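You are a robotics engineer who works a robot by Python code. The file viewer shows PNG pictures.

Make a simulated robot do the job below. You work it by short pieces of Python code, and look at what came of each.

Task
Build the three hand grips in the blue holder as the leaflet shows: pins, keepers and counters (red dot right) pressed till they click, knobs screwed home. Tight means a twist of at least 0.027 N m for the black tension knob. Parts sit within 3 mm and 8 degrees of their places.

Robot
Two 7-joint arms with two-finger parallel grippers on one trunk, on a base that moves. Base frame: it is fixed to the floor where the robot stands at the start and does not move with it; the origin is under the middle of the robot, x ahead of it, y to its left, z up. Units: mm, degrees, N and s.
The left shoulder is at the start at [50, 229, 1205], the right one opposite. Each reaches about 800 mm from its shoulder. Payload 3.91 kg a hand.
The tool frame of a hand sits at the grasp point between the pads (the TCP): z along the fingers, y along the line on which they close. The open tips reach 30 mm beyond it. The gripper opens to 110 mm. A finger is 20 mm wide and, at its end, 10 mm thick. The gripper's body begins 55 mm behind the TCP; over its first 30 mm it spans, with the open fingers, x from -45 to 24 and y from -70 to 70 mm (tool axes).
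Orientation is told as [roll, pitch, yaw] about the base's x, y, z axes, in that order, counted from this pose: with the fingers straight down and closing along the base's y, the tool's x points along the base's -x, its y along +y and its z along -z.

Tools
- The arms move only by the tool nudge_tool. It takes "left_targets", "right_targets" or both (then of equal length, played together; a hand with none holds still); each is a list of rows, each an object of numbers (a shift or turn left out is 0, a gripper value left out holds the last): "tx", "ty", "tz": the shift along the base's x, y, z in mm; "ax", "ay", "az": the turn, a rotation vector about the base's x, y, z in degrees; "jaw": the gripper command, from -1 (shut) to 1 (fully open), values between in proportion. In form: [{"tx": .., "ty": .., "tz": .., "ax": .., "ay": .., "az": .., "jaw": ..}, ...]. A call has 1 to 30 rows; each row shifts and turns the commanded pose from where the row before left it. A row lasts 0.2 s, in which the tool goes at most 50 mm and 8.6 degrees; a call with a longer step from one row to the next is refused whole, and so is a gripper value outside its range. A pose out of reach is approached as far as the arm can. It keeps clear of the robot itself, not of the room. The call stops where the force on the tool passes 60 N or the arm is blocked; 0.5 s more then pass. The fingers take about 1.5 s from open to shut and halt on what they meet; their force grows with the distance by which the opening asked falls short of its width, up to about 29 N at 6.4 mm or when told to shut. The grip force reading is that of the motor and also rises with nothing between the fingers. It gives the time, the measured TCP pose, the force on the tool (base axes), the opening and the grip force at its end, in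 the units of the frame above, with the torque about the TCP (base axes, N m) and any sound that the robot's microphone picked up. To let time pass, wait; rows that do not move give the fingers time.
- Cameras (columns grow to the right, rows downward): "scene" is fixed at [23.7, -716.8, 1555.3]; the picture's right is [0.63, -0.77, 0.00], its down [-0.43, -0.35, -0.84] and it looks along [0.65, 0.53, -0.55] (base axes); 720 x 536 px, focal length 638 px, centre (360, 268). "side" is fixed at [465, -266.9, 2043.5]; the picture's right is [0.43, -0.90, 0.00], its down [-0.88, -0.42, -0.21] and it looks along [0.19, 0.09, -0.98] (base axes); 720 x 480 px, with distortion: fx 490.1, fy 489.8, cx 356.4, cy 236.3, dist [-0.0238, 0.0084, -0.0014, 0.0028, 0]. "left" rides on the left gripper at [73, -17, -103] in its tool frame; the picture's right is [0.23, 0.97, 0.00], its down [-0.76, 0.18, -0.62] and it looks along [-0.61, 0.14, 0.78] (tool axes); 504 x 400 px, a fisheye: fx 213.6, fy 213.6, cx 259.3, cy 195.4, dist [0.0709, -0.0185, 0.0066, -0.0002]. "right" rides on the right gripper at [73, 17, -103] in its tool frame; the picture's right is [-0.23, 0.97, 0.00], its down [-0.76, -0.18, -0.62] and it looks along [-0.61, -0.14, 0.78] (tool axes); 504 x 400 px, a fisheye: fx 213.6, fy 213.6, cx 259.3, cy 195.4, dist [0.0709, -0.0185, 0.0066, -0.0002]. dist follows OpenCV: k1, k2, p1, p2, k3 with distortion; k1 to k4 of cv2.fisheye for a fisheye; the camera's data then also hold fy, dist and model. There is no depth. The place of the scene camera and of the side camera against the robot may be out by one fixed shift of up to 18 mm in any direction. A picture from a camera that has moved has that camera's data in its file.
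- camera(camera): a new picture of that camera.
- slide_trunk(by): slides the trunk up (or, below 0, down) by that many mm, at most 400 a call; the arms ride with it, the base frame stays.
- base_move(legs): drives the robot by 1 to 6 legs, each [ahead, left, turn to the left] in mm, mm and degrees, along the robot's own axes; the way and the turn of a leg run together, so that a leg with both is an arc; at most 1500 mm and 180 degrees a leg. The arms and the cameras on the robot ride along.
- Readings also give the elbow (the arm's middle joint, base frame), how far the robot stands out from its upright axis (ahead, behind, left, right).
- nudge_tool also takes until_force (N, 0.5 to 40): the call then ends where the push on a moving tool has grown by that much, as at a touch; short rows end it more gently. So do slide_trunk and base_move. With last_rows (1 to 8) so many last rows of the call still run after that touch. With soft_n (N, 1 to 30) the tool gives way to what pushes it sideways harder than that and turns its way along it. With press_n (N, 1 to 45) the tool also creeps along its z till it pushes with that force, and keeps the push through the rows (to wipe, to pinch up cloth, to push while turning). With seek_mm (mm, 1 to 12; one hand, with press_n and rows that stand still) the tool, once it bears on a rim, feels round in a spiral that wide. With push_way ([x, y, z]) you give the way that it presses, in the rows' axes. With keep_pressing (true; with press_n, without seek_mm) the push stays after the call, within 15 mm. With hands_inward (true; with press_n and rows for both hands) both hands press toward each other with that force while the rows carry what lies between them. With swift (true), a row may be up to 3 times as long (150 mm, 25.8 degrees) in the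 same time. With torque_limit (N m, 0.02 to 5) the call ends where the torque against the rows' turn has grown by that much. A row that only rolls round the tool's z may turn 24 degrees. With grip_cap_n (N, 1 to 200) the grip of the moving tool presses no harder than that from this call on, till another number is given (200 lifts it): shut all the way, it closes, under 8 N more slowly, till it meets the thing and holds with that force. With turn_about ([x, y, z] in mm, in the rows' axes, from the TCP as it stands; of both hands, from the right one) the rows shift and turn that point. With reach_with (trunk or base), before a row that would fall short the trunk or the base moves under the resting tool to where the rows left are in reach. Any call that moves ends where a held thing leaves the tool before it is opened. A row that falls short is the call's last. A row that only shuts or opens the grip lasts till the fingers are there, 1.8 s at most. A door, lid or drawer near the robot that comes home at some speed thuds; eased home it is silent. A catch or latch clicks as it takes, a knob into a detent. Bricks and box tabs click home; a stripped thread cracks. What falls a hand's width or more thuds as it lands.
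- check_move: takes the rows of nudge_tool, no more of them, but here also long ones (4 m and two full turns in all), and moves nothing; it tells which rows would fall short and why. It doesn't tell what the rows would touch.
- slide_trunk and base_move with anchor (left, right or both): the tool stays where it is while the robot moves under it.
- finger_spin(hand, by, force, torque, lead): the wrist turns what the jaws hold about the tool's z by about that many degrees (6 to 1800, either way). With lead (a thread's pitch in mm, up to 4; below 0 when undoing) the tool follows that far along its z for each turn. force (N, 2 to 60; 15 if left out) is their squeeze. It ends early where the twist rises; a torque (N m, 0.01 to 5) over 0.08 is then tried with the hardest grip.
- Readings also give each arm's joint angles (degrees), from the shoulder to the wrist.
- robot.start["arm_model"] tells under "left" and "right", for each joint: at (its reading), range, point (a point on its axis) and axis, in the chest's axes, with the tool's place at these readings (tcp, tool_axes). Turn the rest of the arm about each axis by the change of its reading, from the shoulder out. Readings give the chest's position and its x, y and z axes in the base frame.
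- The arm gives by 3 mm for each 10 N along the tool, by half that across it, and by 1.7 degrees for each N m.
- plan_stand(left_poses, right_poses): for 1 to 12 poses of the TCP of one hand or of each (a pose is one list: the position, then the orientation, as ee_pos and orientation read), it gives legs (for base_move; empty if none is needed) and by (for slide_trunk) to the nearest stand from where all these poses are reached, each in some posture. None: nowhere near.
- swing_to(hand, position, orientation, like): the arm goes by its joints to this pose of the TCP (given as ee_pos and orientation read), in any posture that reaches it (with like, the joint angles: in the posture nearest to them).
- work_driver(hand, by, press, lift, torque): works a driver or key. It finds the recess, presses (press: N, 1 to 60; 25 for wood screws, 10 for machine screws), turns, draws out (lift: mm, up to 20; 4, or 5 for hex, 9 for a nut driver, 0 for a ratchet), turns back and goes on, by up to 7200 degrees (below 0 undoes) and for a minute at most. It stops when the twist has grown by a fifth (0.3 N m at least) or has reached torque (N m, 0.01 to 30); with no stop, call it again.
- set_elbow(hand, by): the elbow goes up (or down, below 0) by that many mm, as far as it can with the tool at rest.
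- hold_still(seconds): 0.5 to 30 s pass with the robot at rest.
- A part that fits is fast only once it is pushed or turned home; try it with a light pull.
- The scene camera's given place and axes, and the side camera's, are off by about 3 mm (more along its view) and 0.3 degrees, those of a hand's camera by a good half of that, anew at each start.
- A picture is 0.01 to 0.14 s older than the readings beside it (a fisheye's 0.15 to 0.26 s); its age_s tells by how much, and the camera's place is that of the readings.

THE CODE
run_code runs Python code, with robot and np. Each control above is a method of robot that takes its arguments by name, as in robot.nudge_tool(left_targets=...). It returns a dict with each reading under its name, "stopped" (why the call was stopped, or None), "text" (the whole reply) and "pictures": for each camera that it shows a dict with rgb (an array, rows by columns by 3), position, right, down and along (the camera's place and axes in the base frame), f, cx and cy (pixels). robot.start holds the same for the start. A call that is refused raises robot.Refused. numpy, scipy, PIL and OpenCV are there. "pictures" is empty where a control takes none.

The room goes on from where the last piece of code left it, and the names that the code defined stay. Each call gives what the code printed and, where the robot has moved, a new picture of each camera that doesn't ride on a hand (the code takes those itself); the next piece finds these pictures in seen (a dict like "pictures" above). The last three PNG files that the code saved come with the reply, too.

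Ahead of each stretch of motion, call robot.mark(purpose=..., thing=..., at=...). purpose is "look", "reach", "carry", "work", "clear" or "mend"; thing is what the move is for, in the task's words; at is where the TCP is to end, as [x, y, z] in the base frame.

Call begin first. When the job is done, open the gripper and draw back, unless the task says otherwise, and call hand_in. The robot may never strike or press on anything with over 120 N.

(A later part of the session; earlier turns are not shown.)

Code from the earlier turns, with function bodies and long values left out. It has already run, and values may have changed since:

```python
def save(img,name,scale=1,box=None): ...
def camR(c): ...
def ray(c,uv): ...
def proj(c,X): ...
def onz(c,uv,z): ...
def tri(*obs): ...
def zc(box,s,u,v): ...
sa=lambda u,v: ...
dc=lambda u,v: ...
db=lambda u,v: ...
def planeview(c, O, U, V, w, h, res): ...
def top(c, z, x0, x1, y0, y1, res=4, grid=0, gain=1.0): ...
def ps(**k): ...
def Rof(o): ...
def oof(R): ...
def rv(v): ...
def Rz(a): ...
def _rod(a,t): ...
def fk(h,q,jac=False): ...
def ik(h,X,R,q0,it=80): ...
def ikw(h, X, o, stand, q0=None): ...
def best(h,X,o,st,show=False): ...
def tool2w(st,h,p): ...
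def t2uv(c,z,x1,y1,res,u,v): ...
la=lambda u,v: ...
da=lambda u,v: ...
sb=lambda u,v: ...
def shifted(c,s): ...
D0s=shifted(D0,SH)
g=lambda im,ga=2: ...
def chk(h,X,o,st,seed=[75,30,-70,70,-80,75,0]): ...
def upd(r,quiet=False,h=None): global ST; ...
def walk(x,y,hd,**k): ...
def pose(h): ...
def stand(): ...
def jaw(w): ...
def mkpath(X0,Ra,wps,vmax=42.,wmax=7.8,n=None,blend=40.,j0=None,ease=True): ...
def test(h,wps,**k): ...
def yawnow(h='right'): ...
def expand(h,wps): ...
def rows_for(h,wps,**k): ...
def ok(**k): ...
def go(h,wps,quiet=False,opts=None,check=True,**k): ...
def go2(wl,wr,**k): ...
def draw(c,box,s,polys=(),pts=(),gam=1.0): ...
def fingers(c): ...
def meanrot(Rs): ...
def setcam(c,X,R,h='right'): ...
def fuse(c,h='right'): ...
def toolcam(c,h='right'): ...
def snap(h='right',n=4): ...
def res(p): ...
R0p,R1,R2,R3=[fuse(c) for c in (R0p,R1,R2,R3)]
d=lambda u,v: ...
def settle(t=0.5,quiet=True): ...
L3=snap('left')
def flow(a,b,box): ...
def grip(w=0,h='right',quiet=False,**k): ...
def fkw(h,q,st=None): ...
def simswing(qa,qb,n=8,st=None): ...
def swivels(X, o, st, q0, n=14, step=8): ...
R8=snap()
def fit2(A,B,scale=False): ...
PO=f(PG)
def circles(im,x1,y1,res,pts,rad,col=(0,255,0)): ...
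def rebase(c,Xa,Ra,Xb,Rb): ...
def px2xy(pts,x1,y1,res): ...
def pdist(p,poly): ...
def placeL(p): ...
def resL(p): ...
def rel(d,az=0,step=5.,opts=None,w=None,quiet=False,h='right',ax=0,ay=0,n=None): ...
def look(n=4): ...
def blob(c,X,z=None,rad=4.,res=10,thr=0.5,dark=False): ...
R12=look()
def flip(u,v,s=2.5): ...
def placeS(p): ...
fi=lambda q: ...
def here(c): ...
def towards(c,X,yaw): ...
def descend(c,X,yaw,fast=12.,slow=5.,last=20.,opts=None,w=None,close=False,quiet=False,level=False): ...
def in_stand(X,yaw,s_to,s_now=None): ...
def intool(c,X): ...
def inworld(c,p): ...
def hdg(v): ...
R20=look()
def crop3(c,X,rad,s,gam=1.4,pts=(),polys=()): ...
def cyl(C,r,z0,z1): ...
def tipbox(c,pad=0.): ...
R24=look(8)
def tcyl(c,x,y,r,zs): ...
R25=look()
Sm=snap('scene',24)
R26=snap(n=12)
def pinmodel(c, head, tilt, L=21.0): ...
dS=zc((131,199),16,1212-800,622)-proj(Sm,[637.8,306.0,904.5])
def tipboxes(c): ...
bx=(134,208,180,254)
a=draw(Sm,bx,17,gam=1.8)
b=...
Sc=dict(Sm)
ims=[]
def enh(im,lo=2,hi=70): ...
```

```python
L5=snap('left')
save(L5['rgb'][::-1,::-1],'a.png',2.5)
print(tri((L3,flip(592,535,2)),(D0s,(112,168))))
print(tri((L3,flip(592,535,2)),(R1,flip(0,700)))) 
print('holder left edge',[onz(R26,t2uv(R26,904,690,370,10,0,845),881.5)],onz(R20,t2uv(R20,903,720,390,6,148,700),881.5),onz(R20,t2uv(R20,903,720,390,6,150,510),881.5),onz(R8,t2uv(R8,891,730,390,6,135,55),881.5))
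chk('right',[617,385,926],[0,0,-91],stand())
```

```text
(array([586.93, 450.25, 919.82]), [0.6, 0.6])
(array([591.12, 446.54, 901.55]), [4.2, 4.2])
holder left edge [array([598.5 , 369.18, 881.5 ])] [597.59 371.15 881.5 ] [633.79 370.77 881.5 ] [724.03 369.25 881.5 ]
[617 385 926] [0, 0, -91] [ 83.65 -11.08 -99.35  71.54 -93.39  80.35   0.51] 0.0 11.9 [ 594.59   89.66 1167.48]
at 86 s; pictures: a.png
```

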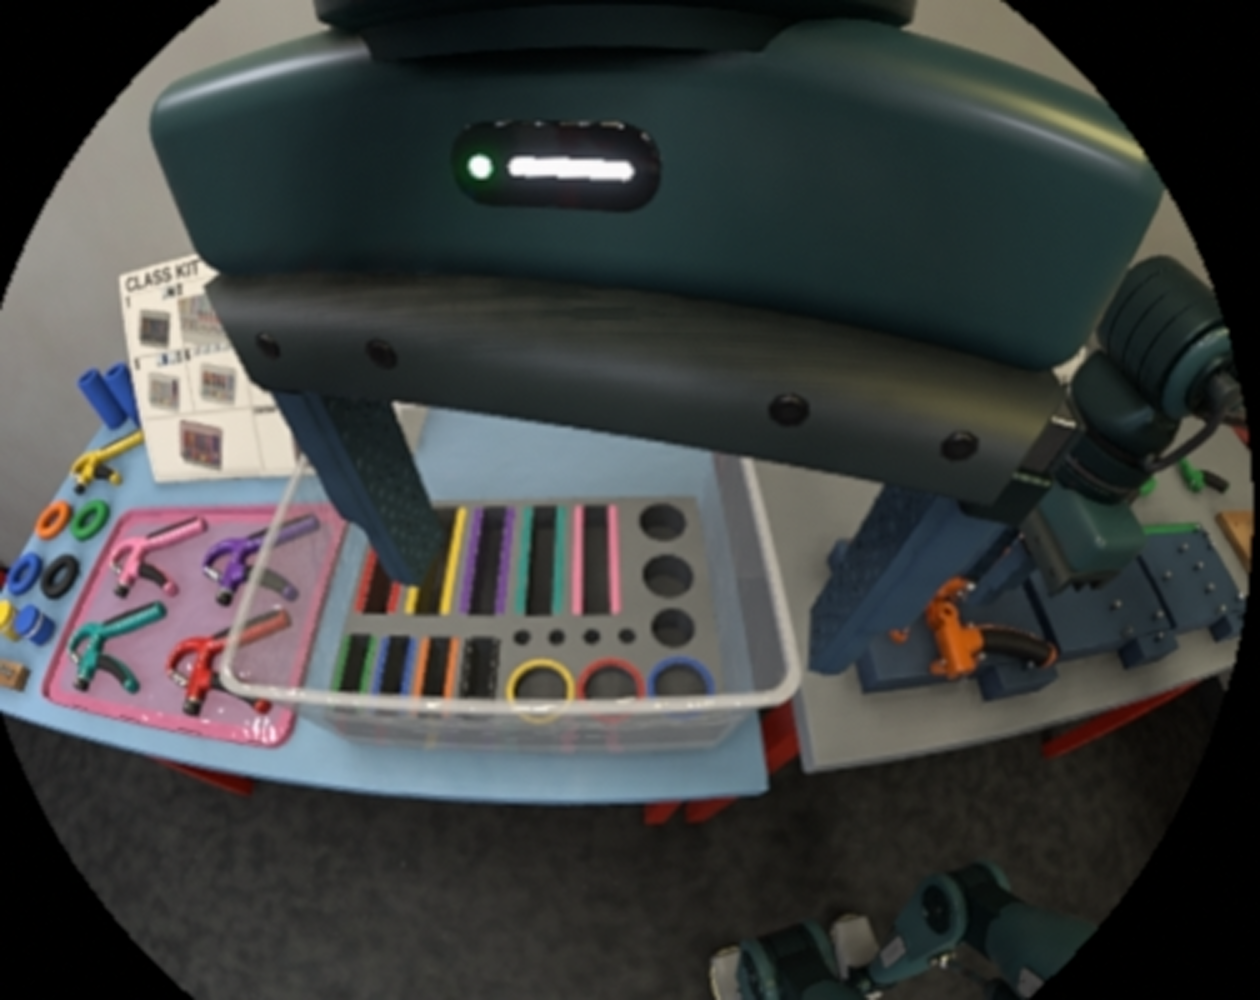

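```python
robot.mark(purpose='mend',thing='pin',at=[617,377,925])
r=go('right',[([622,375,965],[0,0,-90.7]),([617,390,950],[0,0,-90.7]),([617,390,925],[0,0,-90.7])],vmax=14,blend=10)
R27=look(6)
d=378.5-R27['X'][1]
r=rel([0,d,0],step=1.5,opts=dict(until_force=6))
R28=look(8)
face=[np.array([[590,371.1,881.5],[650,370.6,881.5]]),np.array([[597.6,371.1,851],[597.6,371.1,881.5]])]
save(np.hstack([crop3(c,inworld(c,[0,0,35]),28,14,gam=1.6,polys=face)[0] for c in (R27,R28)]),'a.png')
```

```text
time_s: 87.9 | right_ee_pos: [614.4, 391.4, 925.8] | right_orientation: [0.0, -0.1, -90.8] | right_wrist_force: [-0.6, 0.3, 0.4] | right_moment: [0.01, -0.01, -0.01] | right_grip_width: 11.6 | right_grip_force: 29.2 | right_joint angles: [76.0, -12.3, -90.2, 69.6, -103.7, 87.9, -1.2] | right_elbow: [586.9, 92.6, 1131.2] | right joints allow a turn about the tool's z of: [180.0, -170.0] | robot x, y, heading: [233.9, 204.0, 6.1] | chest position: [232.4, 201.8, 1203.9]
hand [614.87 391.31 926.3 ] [ -0.09  -0.13 -90.87] F [-0.27, -0.16, -0.06]
time_s: 90.5 | right_ee_pos: [615.0, 378.9, 927.0] | right_orientation: [0.0, -0.1, -90.8] | right_wrist_force: [-0.5, 0.9, 0.4] | right_moment: [0.07, 0.0, 0.03] | right_grip_width: 11.6 | right_grip_force: 29.0 | right_joint angles: [76.1, -9.7, -90.3, 73.4, -103.7, 88.1, -0.1] | right_elbow: [588.9, 77.3, 1130.4] | right joints allow a turn about the tool's z of: [190.0, -170.0] | robot x, y, heading: [233.9, 204.0, 6.1] | chest position: [232.4, 201.8, 1203.9]
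hand [614.5  378.93 927.3 ] [ -0.1   -0.05 -90.81] F [-0.03, 0.98, -0.07]
at 91 s; pictures: scene, side, a.png
```

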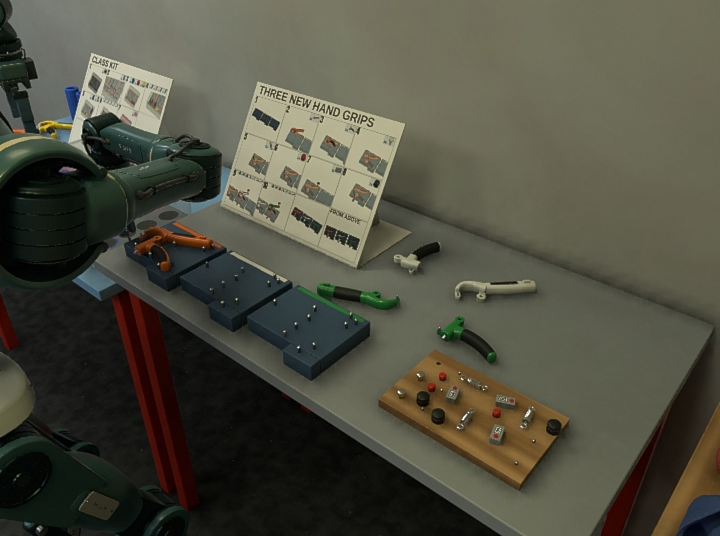

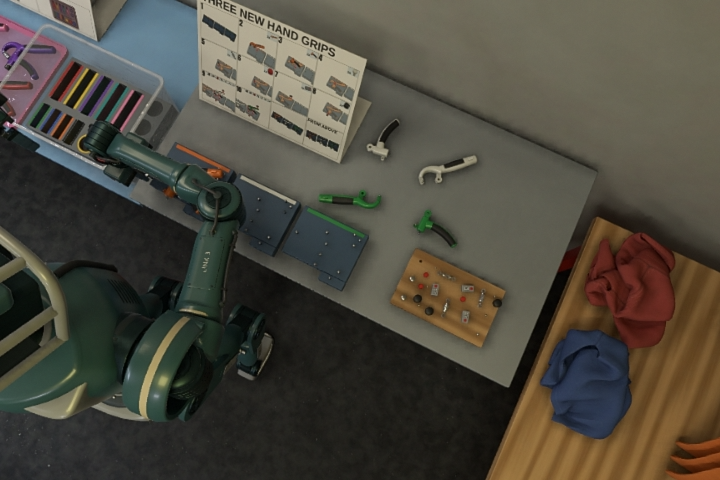

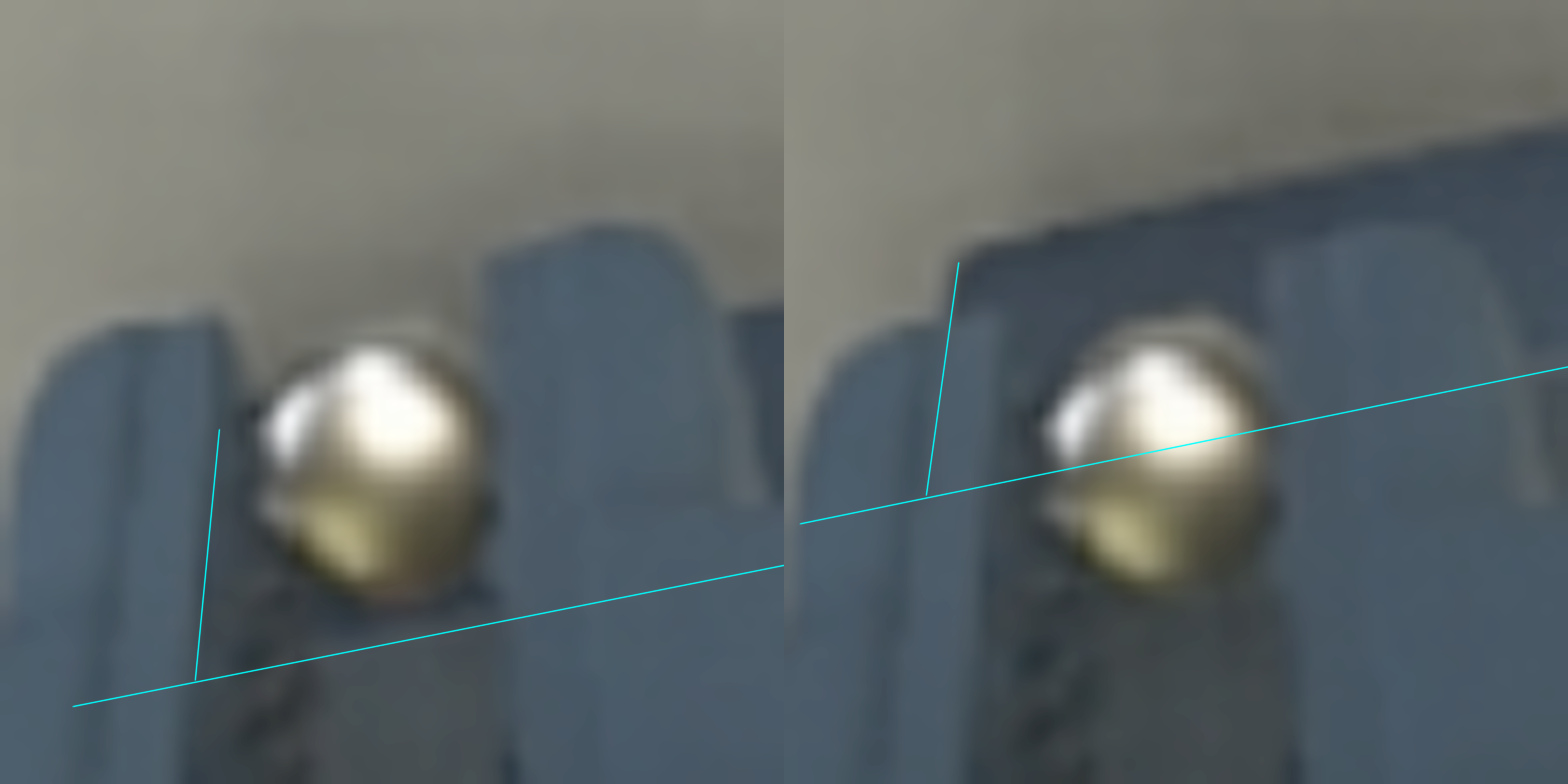

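```python
r=rel([0,-4,-1],step=1.0,opts=dict(until_force=7))
R29=look(8)
save(np.hstack([crop3(R24,inworld(R24,[0,0,35]),22,17,gam=1.6)[0],crop3(R29,inworld(R29,[0,0,35]),22,17,gam=1.6)[0]]),'a.png')
```

```text
time_s: 92.4 | right_ee_pos: [615.0, 375.8, 925.6] | right_orientation: [0.0, 0.2, -90.8] | right_wrist_force: [-0.8, 3.1, 2.0] | right_moment: [0.13, 0.01, 0.01] | right_grip_width: 11.6 | right_grip_force: 28.8 | right_joint angles: [76.0, -8.8, -90.3, 74.4, -103.8, 87.9, 0.1] | right_elbow: [589.6, 76.0, 1132.6] | right joints allow a turn about the tool's z of: [190.0, -170.0] | robot x, y, heading: [233.9, 204.0, 6.1] | chest position: [232.3, 201.9, 1203.9]
hand [615.31 375.42 925.57] [ -0.11   0.15 -90.86] F [-0.02, 2.91, 1.22]
at 93 s; pictures: scene, side, a.png
```

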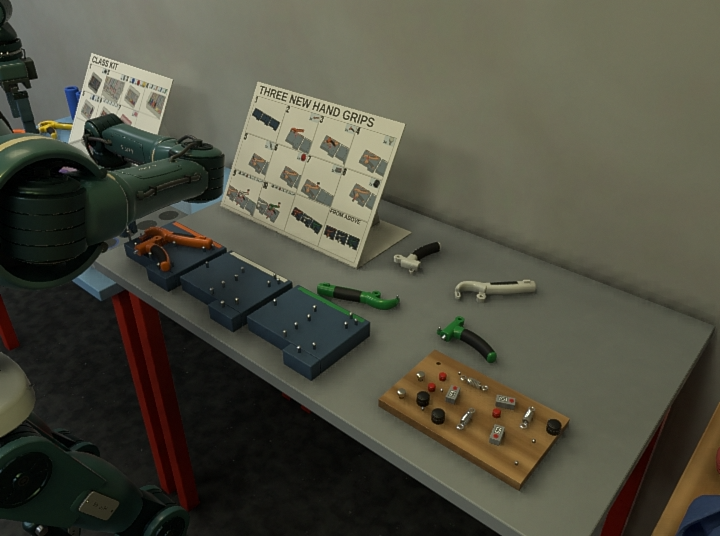

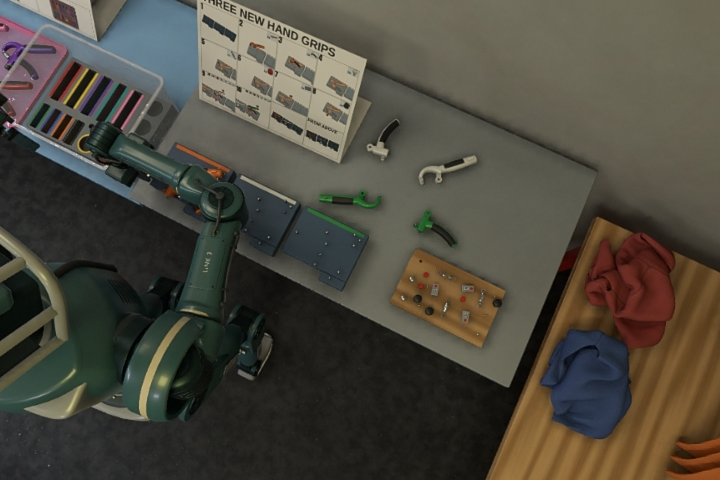

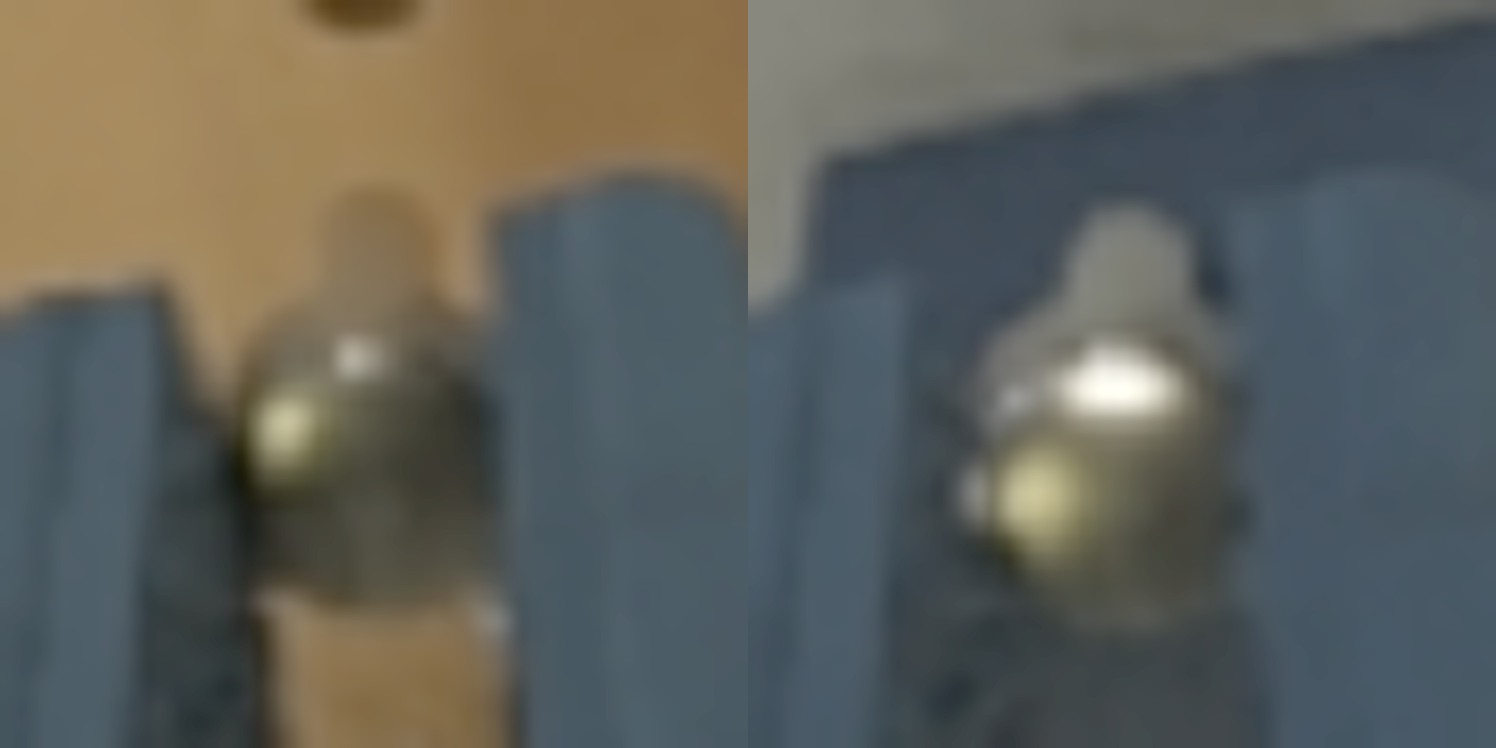

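```python
robot.mark(purpose='carry',thing='pin',at=[637.6,306,960])
X,_=pose('right')
r=go('right',[(X+[0,4,3],[0,0,-90.8]),([617,378,968],[0,0,-90.8]),([637.6,306,966],[0,0,-90.8]),([637.6,306,960],[0,0,-90.8])],vmax=14,blend=10)
R30=look(8)
hole=np.array([637.6,305.9,901])
im,o=crop3(R30,inworld(R30,[0,0,45]),26,20,gam=1.4,polys=tcyl(R30,0,0,2.9,[49])+cyl(hole,3.2,901,901)+cyl(hole,8.5,901,901)); print(o)
save(im,'a.png')
```

```text
time_s: 95.2 | right_ee_pos: [636.8, 303.2, 961.4] | right_orientation: [0.0, -0.3, -90.8] | right_wrist_force: [0.0, 1.0, 0.3] | right_moment: [-0.04, 0.03, 0.04] | right_grip_width: 11.5 | right_grip_force: 29.1 | right_joint angles: [79.4, 4.6, -87.4, 87.6, -100.6, 91.4, -0.8] | right_elbow: [610.9, 4.6, 1153.2] | right joints allow a turn about the tool's z of: [180.0, -170.0] | robot x, y, heading: [233.9, 204.0, 6.1] | chest position: [232.4, 201.9, 1203.9]
hand [637.59 302.9  960.7 ] [ -0.12  -0.21 -90.87] F [0.1, 0.21, 0.0]
(234, 125)
at 96 s; pictures: scene, side, a.png
```

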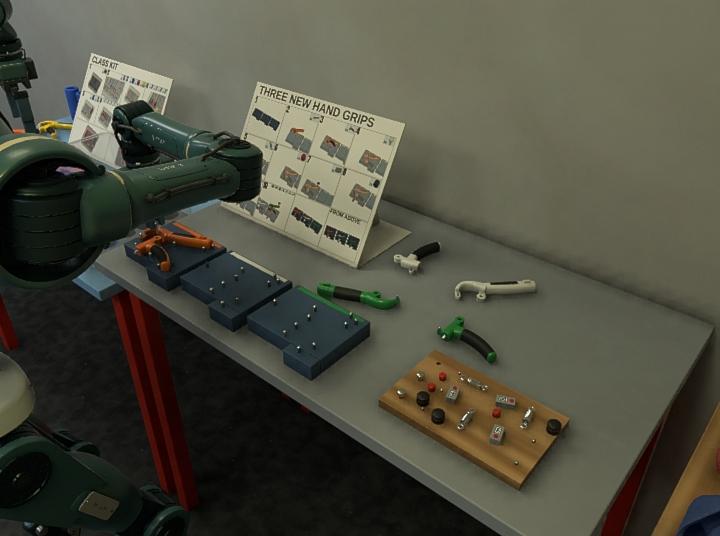

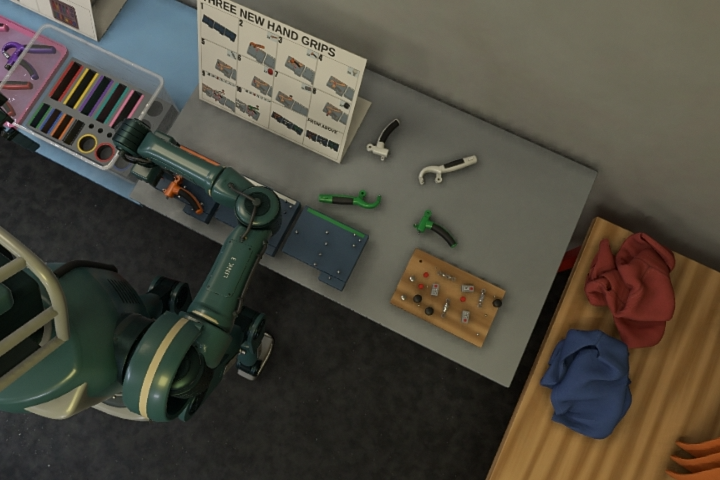

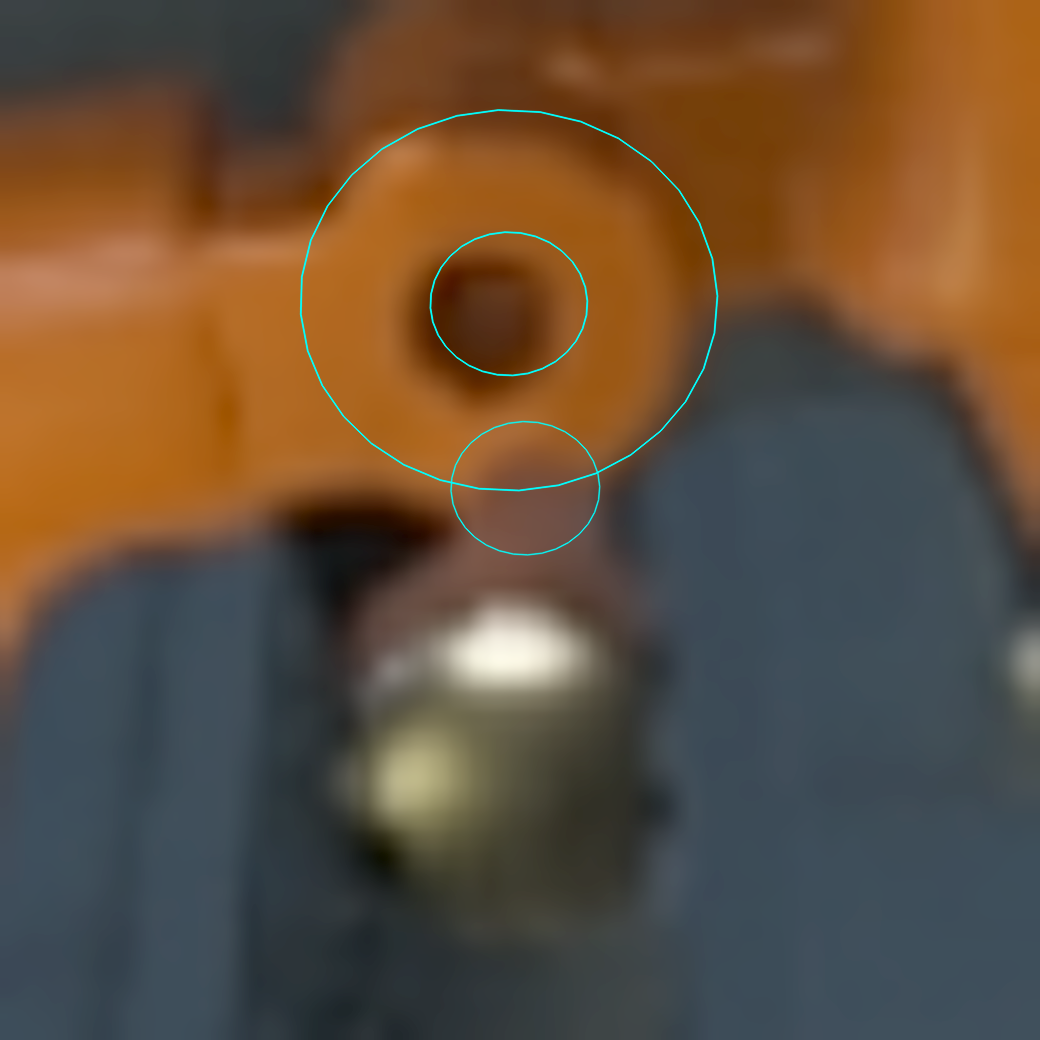

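```python
def attool(c,uv,z):
    t=toolcam(c); return onz(t,uv,z)
tipT=attool(R30,zc((234,125),20,528,508),48.5); H=onz(R30,zc((234,125),20,483,325),901.6)
T=inworld(R30,tipT); print(tipT,T,H,H-T)
d=H-T
r=upd(robot.nudge_tool(right_targets=[dict(tx=d[0]/3,ty=d[1]/3,tz=-1.5)]*3+[dict(tz=-1.3)]*2,until_force=2),h='right')
R31=look(8); T=inworld(R31,tipT); print(T,H-T)
im,o=crop3(R31,inworld(R31,[0,0,45]),26,20,gam=1.4,polys=tcyl(R31,tipT[0],tipT[1],2.7,[48.5])+cyl(H,3.2,H[2],H[2])+cyl(H,8.3,H[2],H[2])); print(o)
save(im,'a.png')
```

```text
[-0.62 -0.02 48.5 ] [637.46 302.1  912.21] [636.44 305.5  901.6 ] [ -1.02   3.4  -10.61]
time_s: 97.0 | right_ee_pos: [638.0, 307.1, 952.8] | right_orientation: [0.0, -0.3, -90.9] | right_wrist_force: [-0.4, 0.3, -0.1] | right_moment: [-0.01, -0.03, 0.02] | right_grip_width: 11.5 | right_grip_force: 29.4 | right_joint angles: [78.7, 4.0, -88.0, 86.7, -101.2, 90.7, -0.8] | right_elbow: [607.3, 7.7, 1144.4] | right joints allow a turn about the tool's z of: [180.0, -170.0] | robot x, y, heading: [233.9, 204.0, 6.1] | chest position: [232.4, 201.8, 1203.9]
hand [637.62 306.66 952.89] [ -0.08  -0.2  -90.88] F [0.03, -0.03, 0.17]
[637.52 305.86 904.39] [-1.09 -0.37 -2.79]
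(234, 125)
at 98 s; pictures: scene, side, a.png
```

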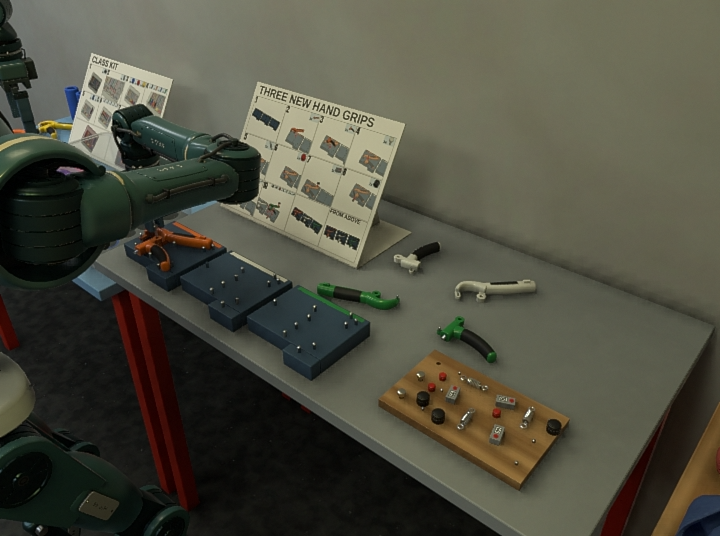

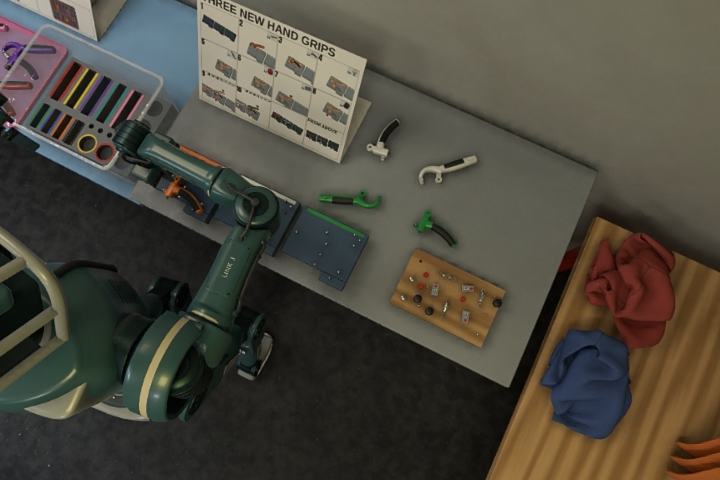

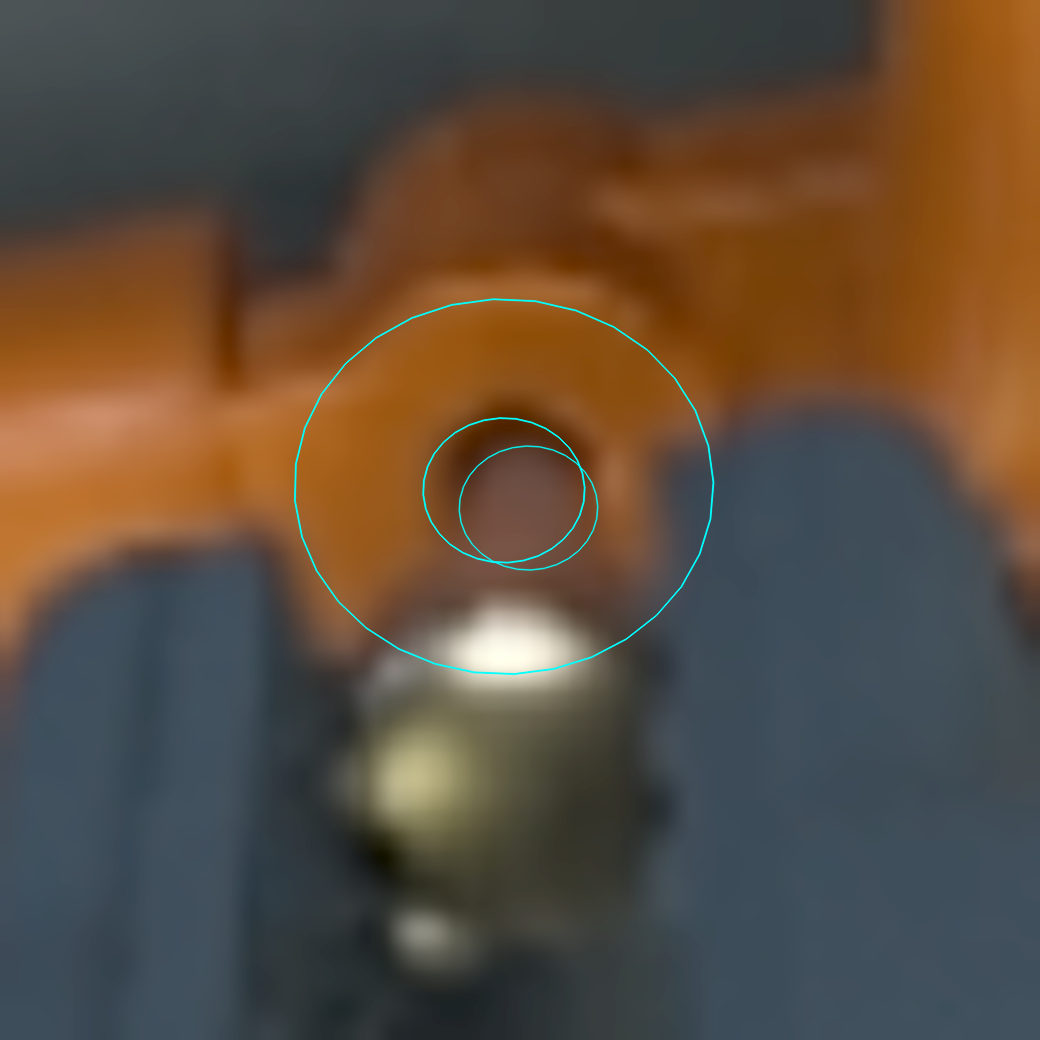

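```python
robot.mark(purpose='work',thing='pin',at=[637.2,306.7,932])
r=upd(robot.nudge_tool(right_targets=[dict(tx=-0.3,tz=-1.)]+[dict(tz=-1.2)]*19,until_force=3),h='right')
R32=look(6)
im,o=crop3(R32,inworld(R32,[0,0,45]),40,13,gam=1.4); save(im,'a.png')
```

```text
time_s: 99.0 | right_ee_pos: [635.7, 308.0, 950.8] | right_orientation: [0.0, -0.2, -90.9] | right_wrist_force: [0.4, -0.1, 0.2] | right_moment: [-0.02, -0.01, -0.02] | right_grip_width: 11.5 | right_grip_force: 29.2 | right_joint angles: [78.5, 3.7, -88.3, 86.5, -101.4, 90.4, -0.7] | right_elbow: [610.8, 9.9, 1144.1] | right joints allow a turn about the tool's z of: [180.0, -170.0] | robot x, y, heading: [233.9, 204.0, 6.1] | chest position: [232.4, 201.8, 1203.8] | stopped in row 5 (right hand): the force on the tool changed by as much as was asked; the commanded pose now lies on the row's line, as far along as the tool got
hand [636.42 307.07 951.13] [ -0.06  -0.19 -90.91] F [-0.21, -0.04, 0.33]
at 100 s; pictures: scene, side, a.png
```

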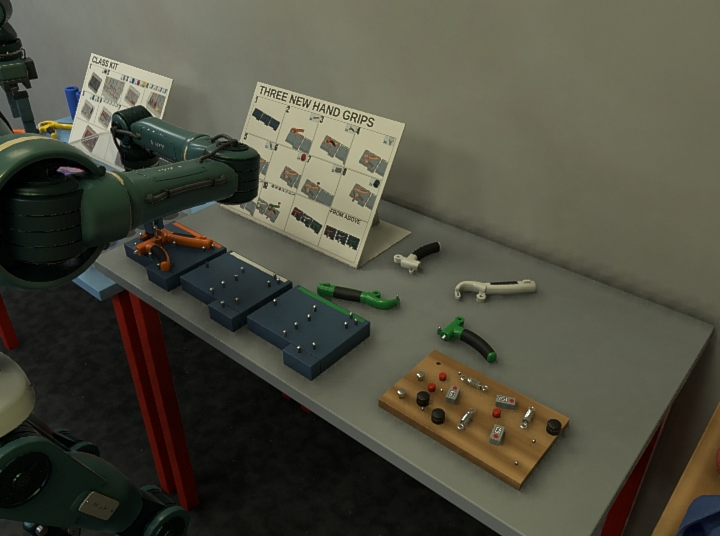

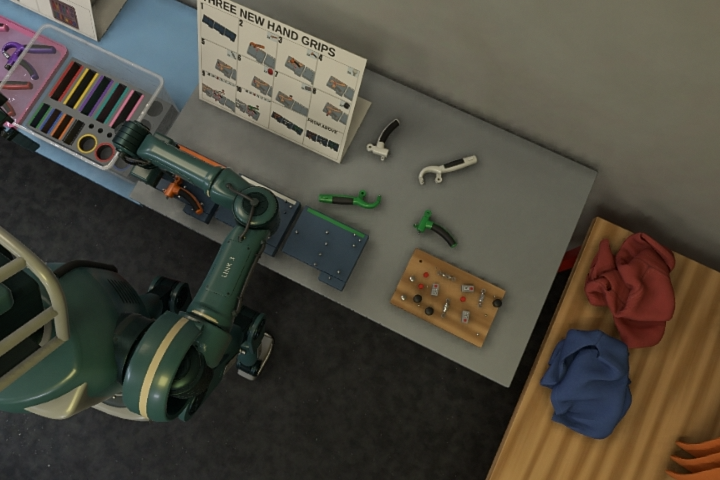

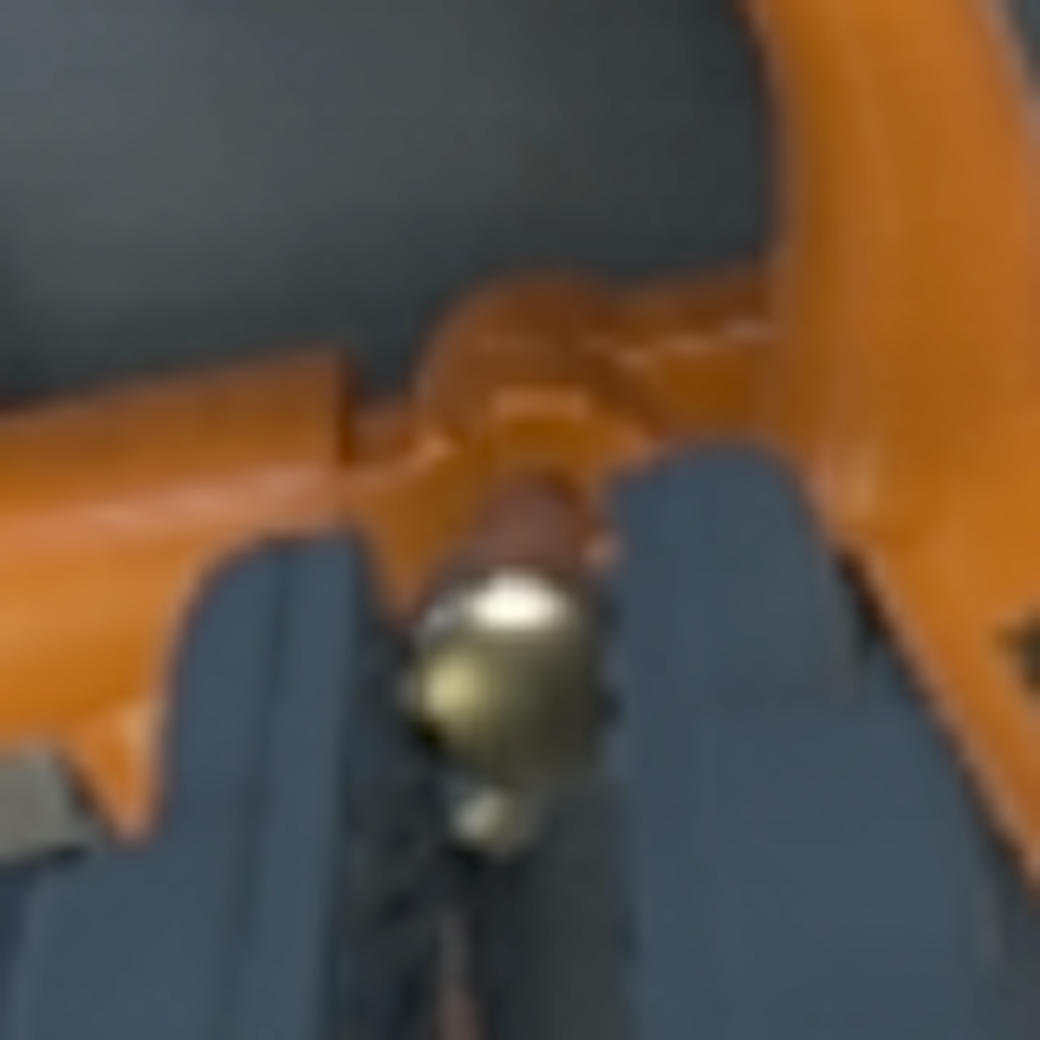

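```python
H=np.array([637.0,306.05,902.4])
T=inworld(R32,tipT); print(T)
a,o=crop3(R32,inworld(R32,[0,0,45]),18,22,gam=1.4); print(o)
b,o=crop3(R32,inworld(R32,[0,0,45]),18,22,gam=1.4,polys=tcyl(R32,tipT[0],tipT[1],2.7,[48.5])+cyl(H,3.2,H[2],H[2])+cyl(H,8.3,H[2],H[2]))
save(np.hstack([a,b]),'a.png')
```

```text
[636.33 306.29 902.63]
(242, 133)
at 100 s; pictures: a.png
```

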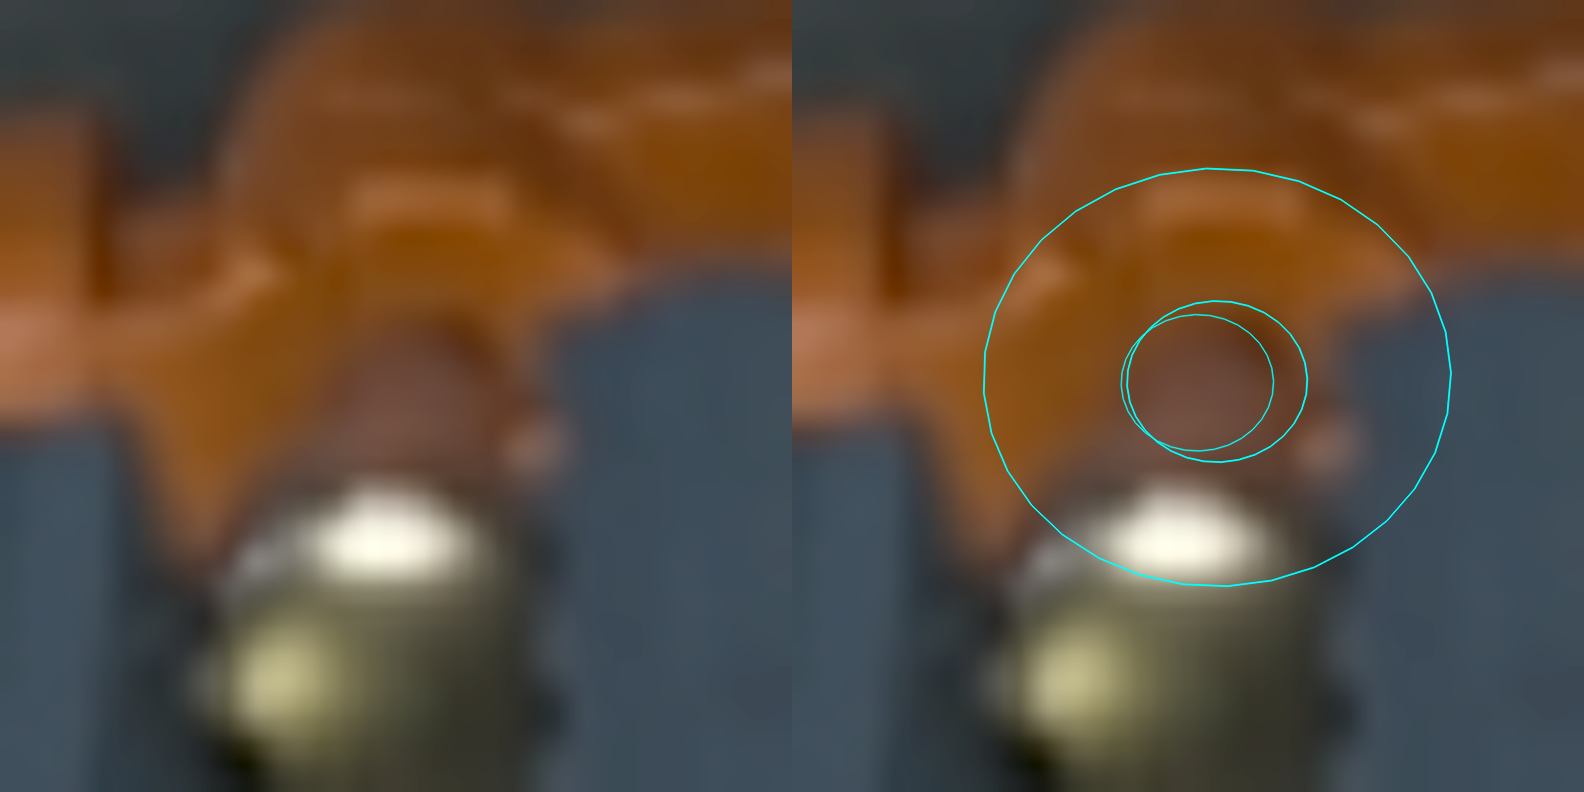

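```python
r=upd(robot.nudge_tool(right_targets=[dict(tx=0.4,ty=-0.15,tz=-0.1)]*2+[dict(tz=-0.3),dict(tz=-0.6)]+[dict(tz=-1.2)]*17,until_force=3.5),h='right')
R33=look(6); print(inworld(R33,tipT))
b,o=crop3(R33,inworld(R33,[0,0,40]),26,18,gam=1.4,polys=tcyl(R33,tipT[0],tipT[1],2.7,[48.5])+cyl(H,3.2,H[2],H[2])+cyl(H,8.3,H[2],H[2])); save(b,'a.png')
```

```text
time_s: 102.4 | right_ee_pos: [636.8, 308.3, 942.0] | right_orientation: [0.0, -0.3, -90.9] | right_wrist_force: [0.4, -0.4, -0.6] | right_moment: [0.0, 0.02, 0.0] | right_grip_width: 11.6 | right_grip_force: 29.4 | right_joint angles: [77.9, 3.7, -88.8, 86.1, -102.0, 89.7, -1.0] | right_elbow: [607.0, 9.4, 1140.2] | right joints allow a turn about the tool's z of: [180.0, -170.0] | robot x, y, heading: [233.9, 204.0, 6.1] | chest position: [232.4, 201.8, 1203.8] | stopped in row 12 (right hand): the force on the tool changed by as much as was asked; the commanded pose now lies on the row's line, as far along as the tool got
hand [637.61 307.73 942.22] [ -0.08  -0.17 -90.89] F [-0.22, -0.12, -0.98]
[637.51 306.96 893.72]
at 103 s; pictures: scene, side, a.png
```

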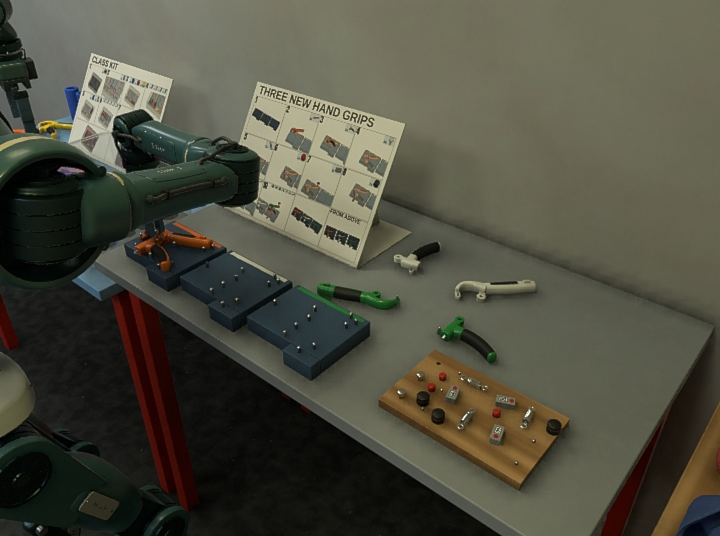

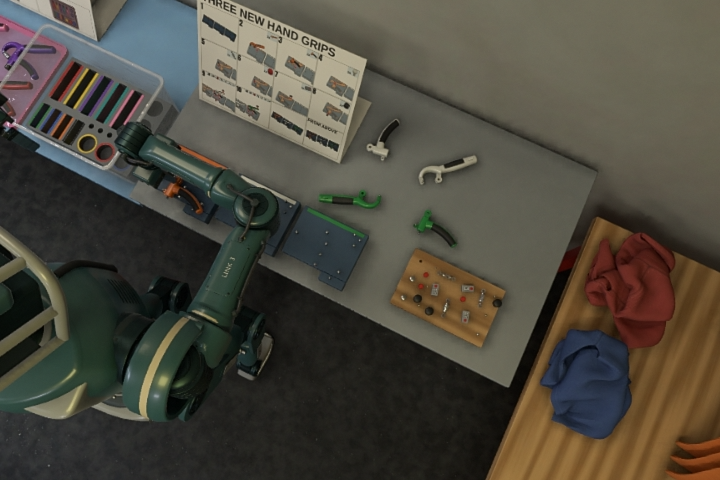

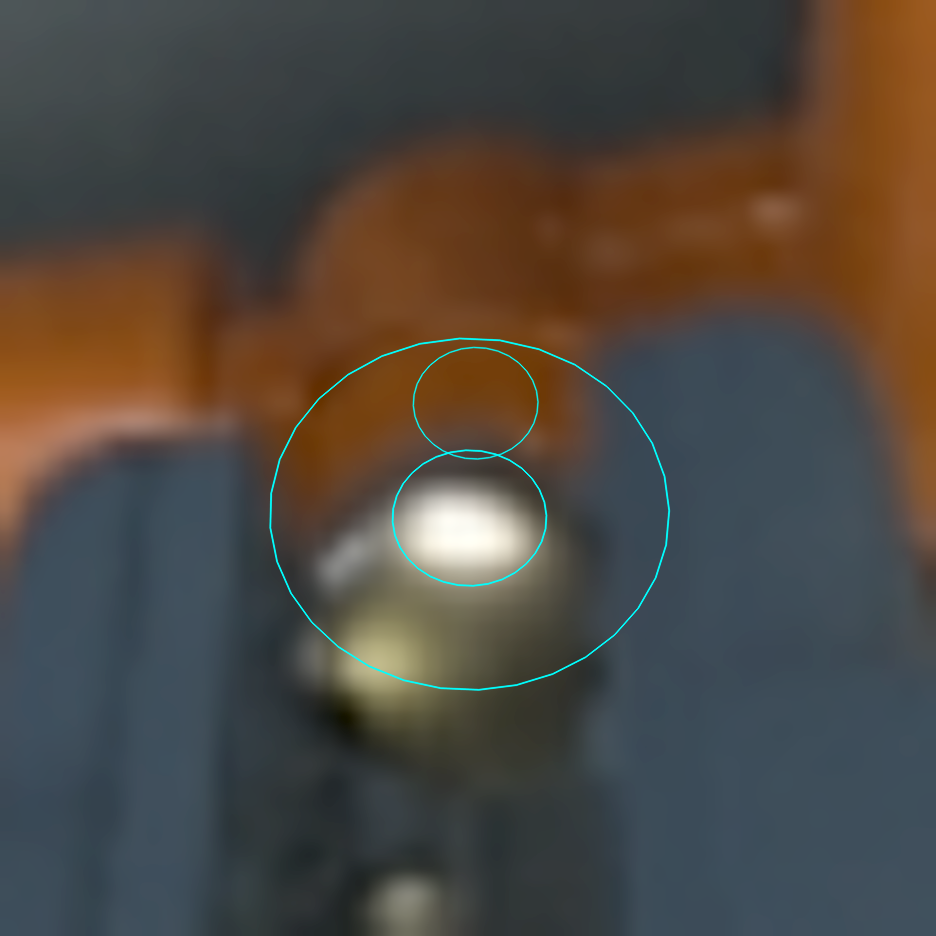

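```python
ims=[]
for c in (R31,R33):
    b,o=crop3(c,[637,306,892],24,16,gam=1.9,polys=cyl([637,306],8.4,882,892.3)+cyl([637,306],8.4,902.4,902.4)); ims.append(b)
save(np.hstack(ims),'a.png')
```

```text
at 103 s; pictures: a.png
```

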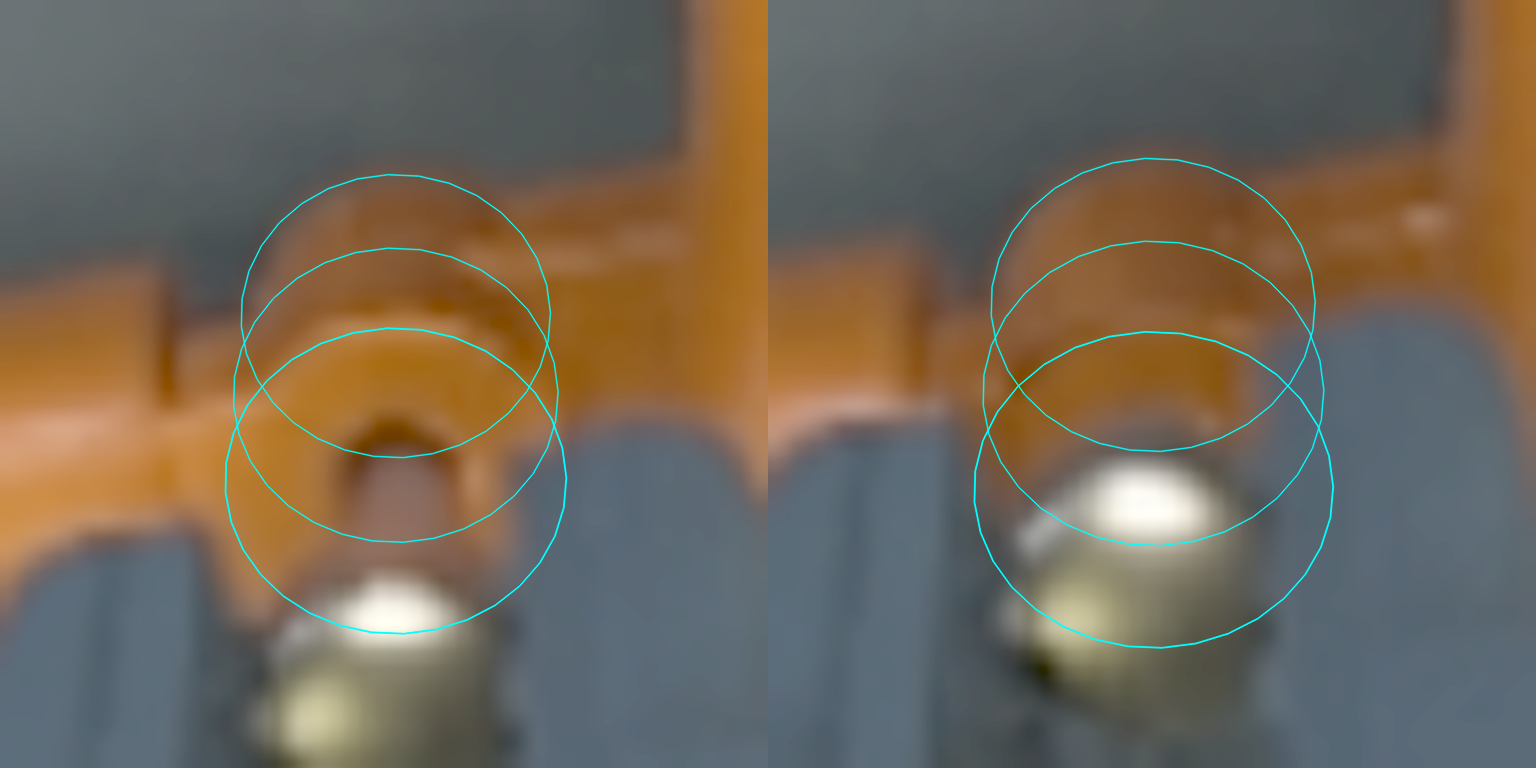

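```python
r=upd(robot.nudge_tool(right_targets=[dict(tx=0.4,ty=-0.3)]*2),quiet=True)
r=upd(robot.nudge_tool(right_targets=[dict(tz=0.)]*3,press_n=18,seek_mm=2.5),h='right')
R34=look(6); print(inworld(R34,tipT))
b,o=crop3(R34,inworld(R34,[0,0,35]),40,13,gam=1.5); save(b,'a.png')
```

```text
time_s: 108.7 | right_ee_pos: [638.7, 305.0, 932.6] | right_orientation: [0.1, -0.4, -90.8] | right_wrist_force: [0.3, 0.2, 0.3] | right_mean force: [0.07, -1.03, 9.43] | right_moment: [0.05, 0.01, 0.0] | right_grip_width: 11.5 | right_grip_force: 28.4 | right_joint angles: [77.2, 3.8, -89.7, 85.8, -102.9, 88.9, -1.3] | right_elbow: [608.9, 11.3, 1133.6] | right joints allow a turn about the tool's z of: [190.0, -170.0] | the right tool went since the first touch: [-0.1, -1.1, -7.5] | robot x, y, heading: [233.9, 204.0, 6.1] | chest position: [232.4, 201.8, 1203.6] | stopped in row 3 (right hand): it sank and bears again, or is held from two sides; the commanded pose is now the measured one
hand [638.55 305.48 932.33] [  0.09  -0.38 -90.83] F [-0.25, 0.0, 0.5]
[638.59 304.54 883.84]
at 109 s; pictures: scene, side, a.png
```

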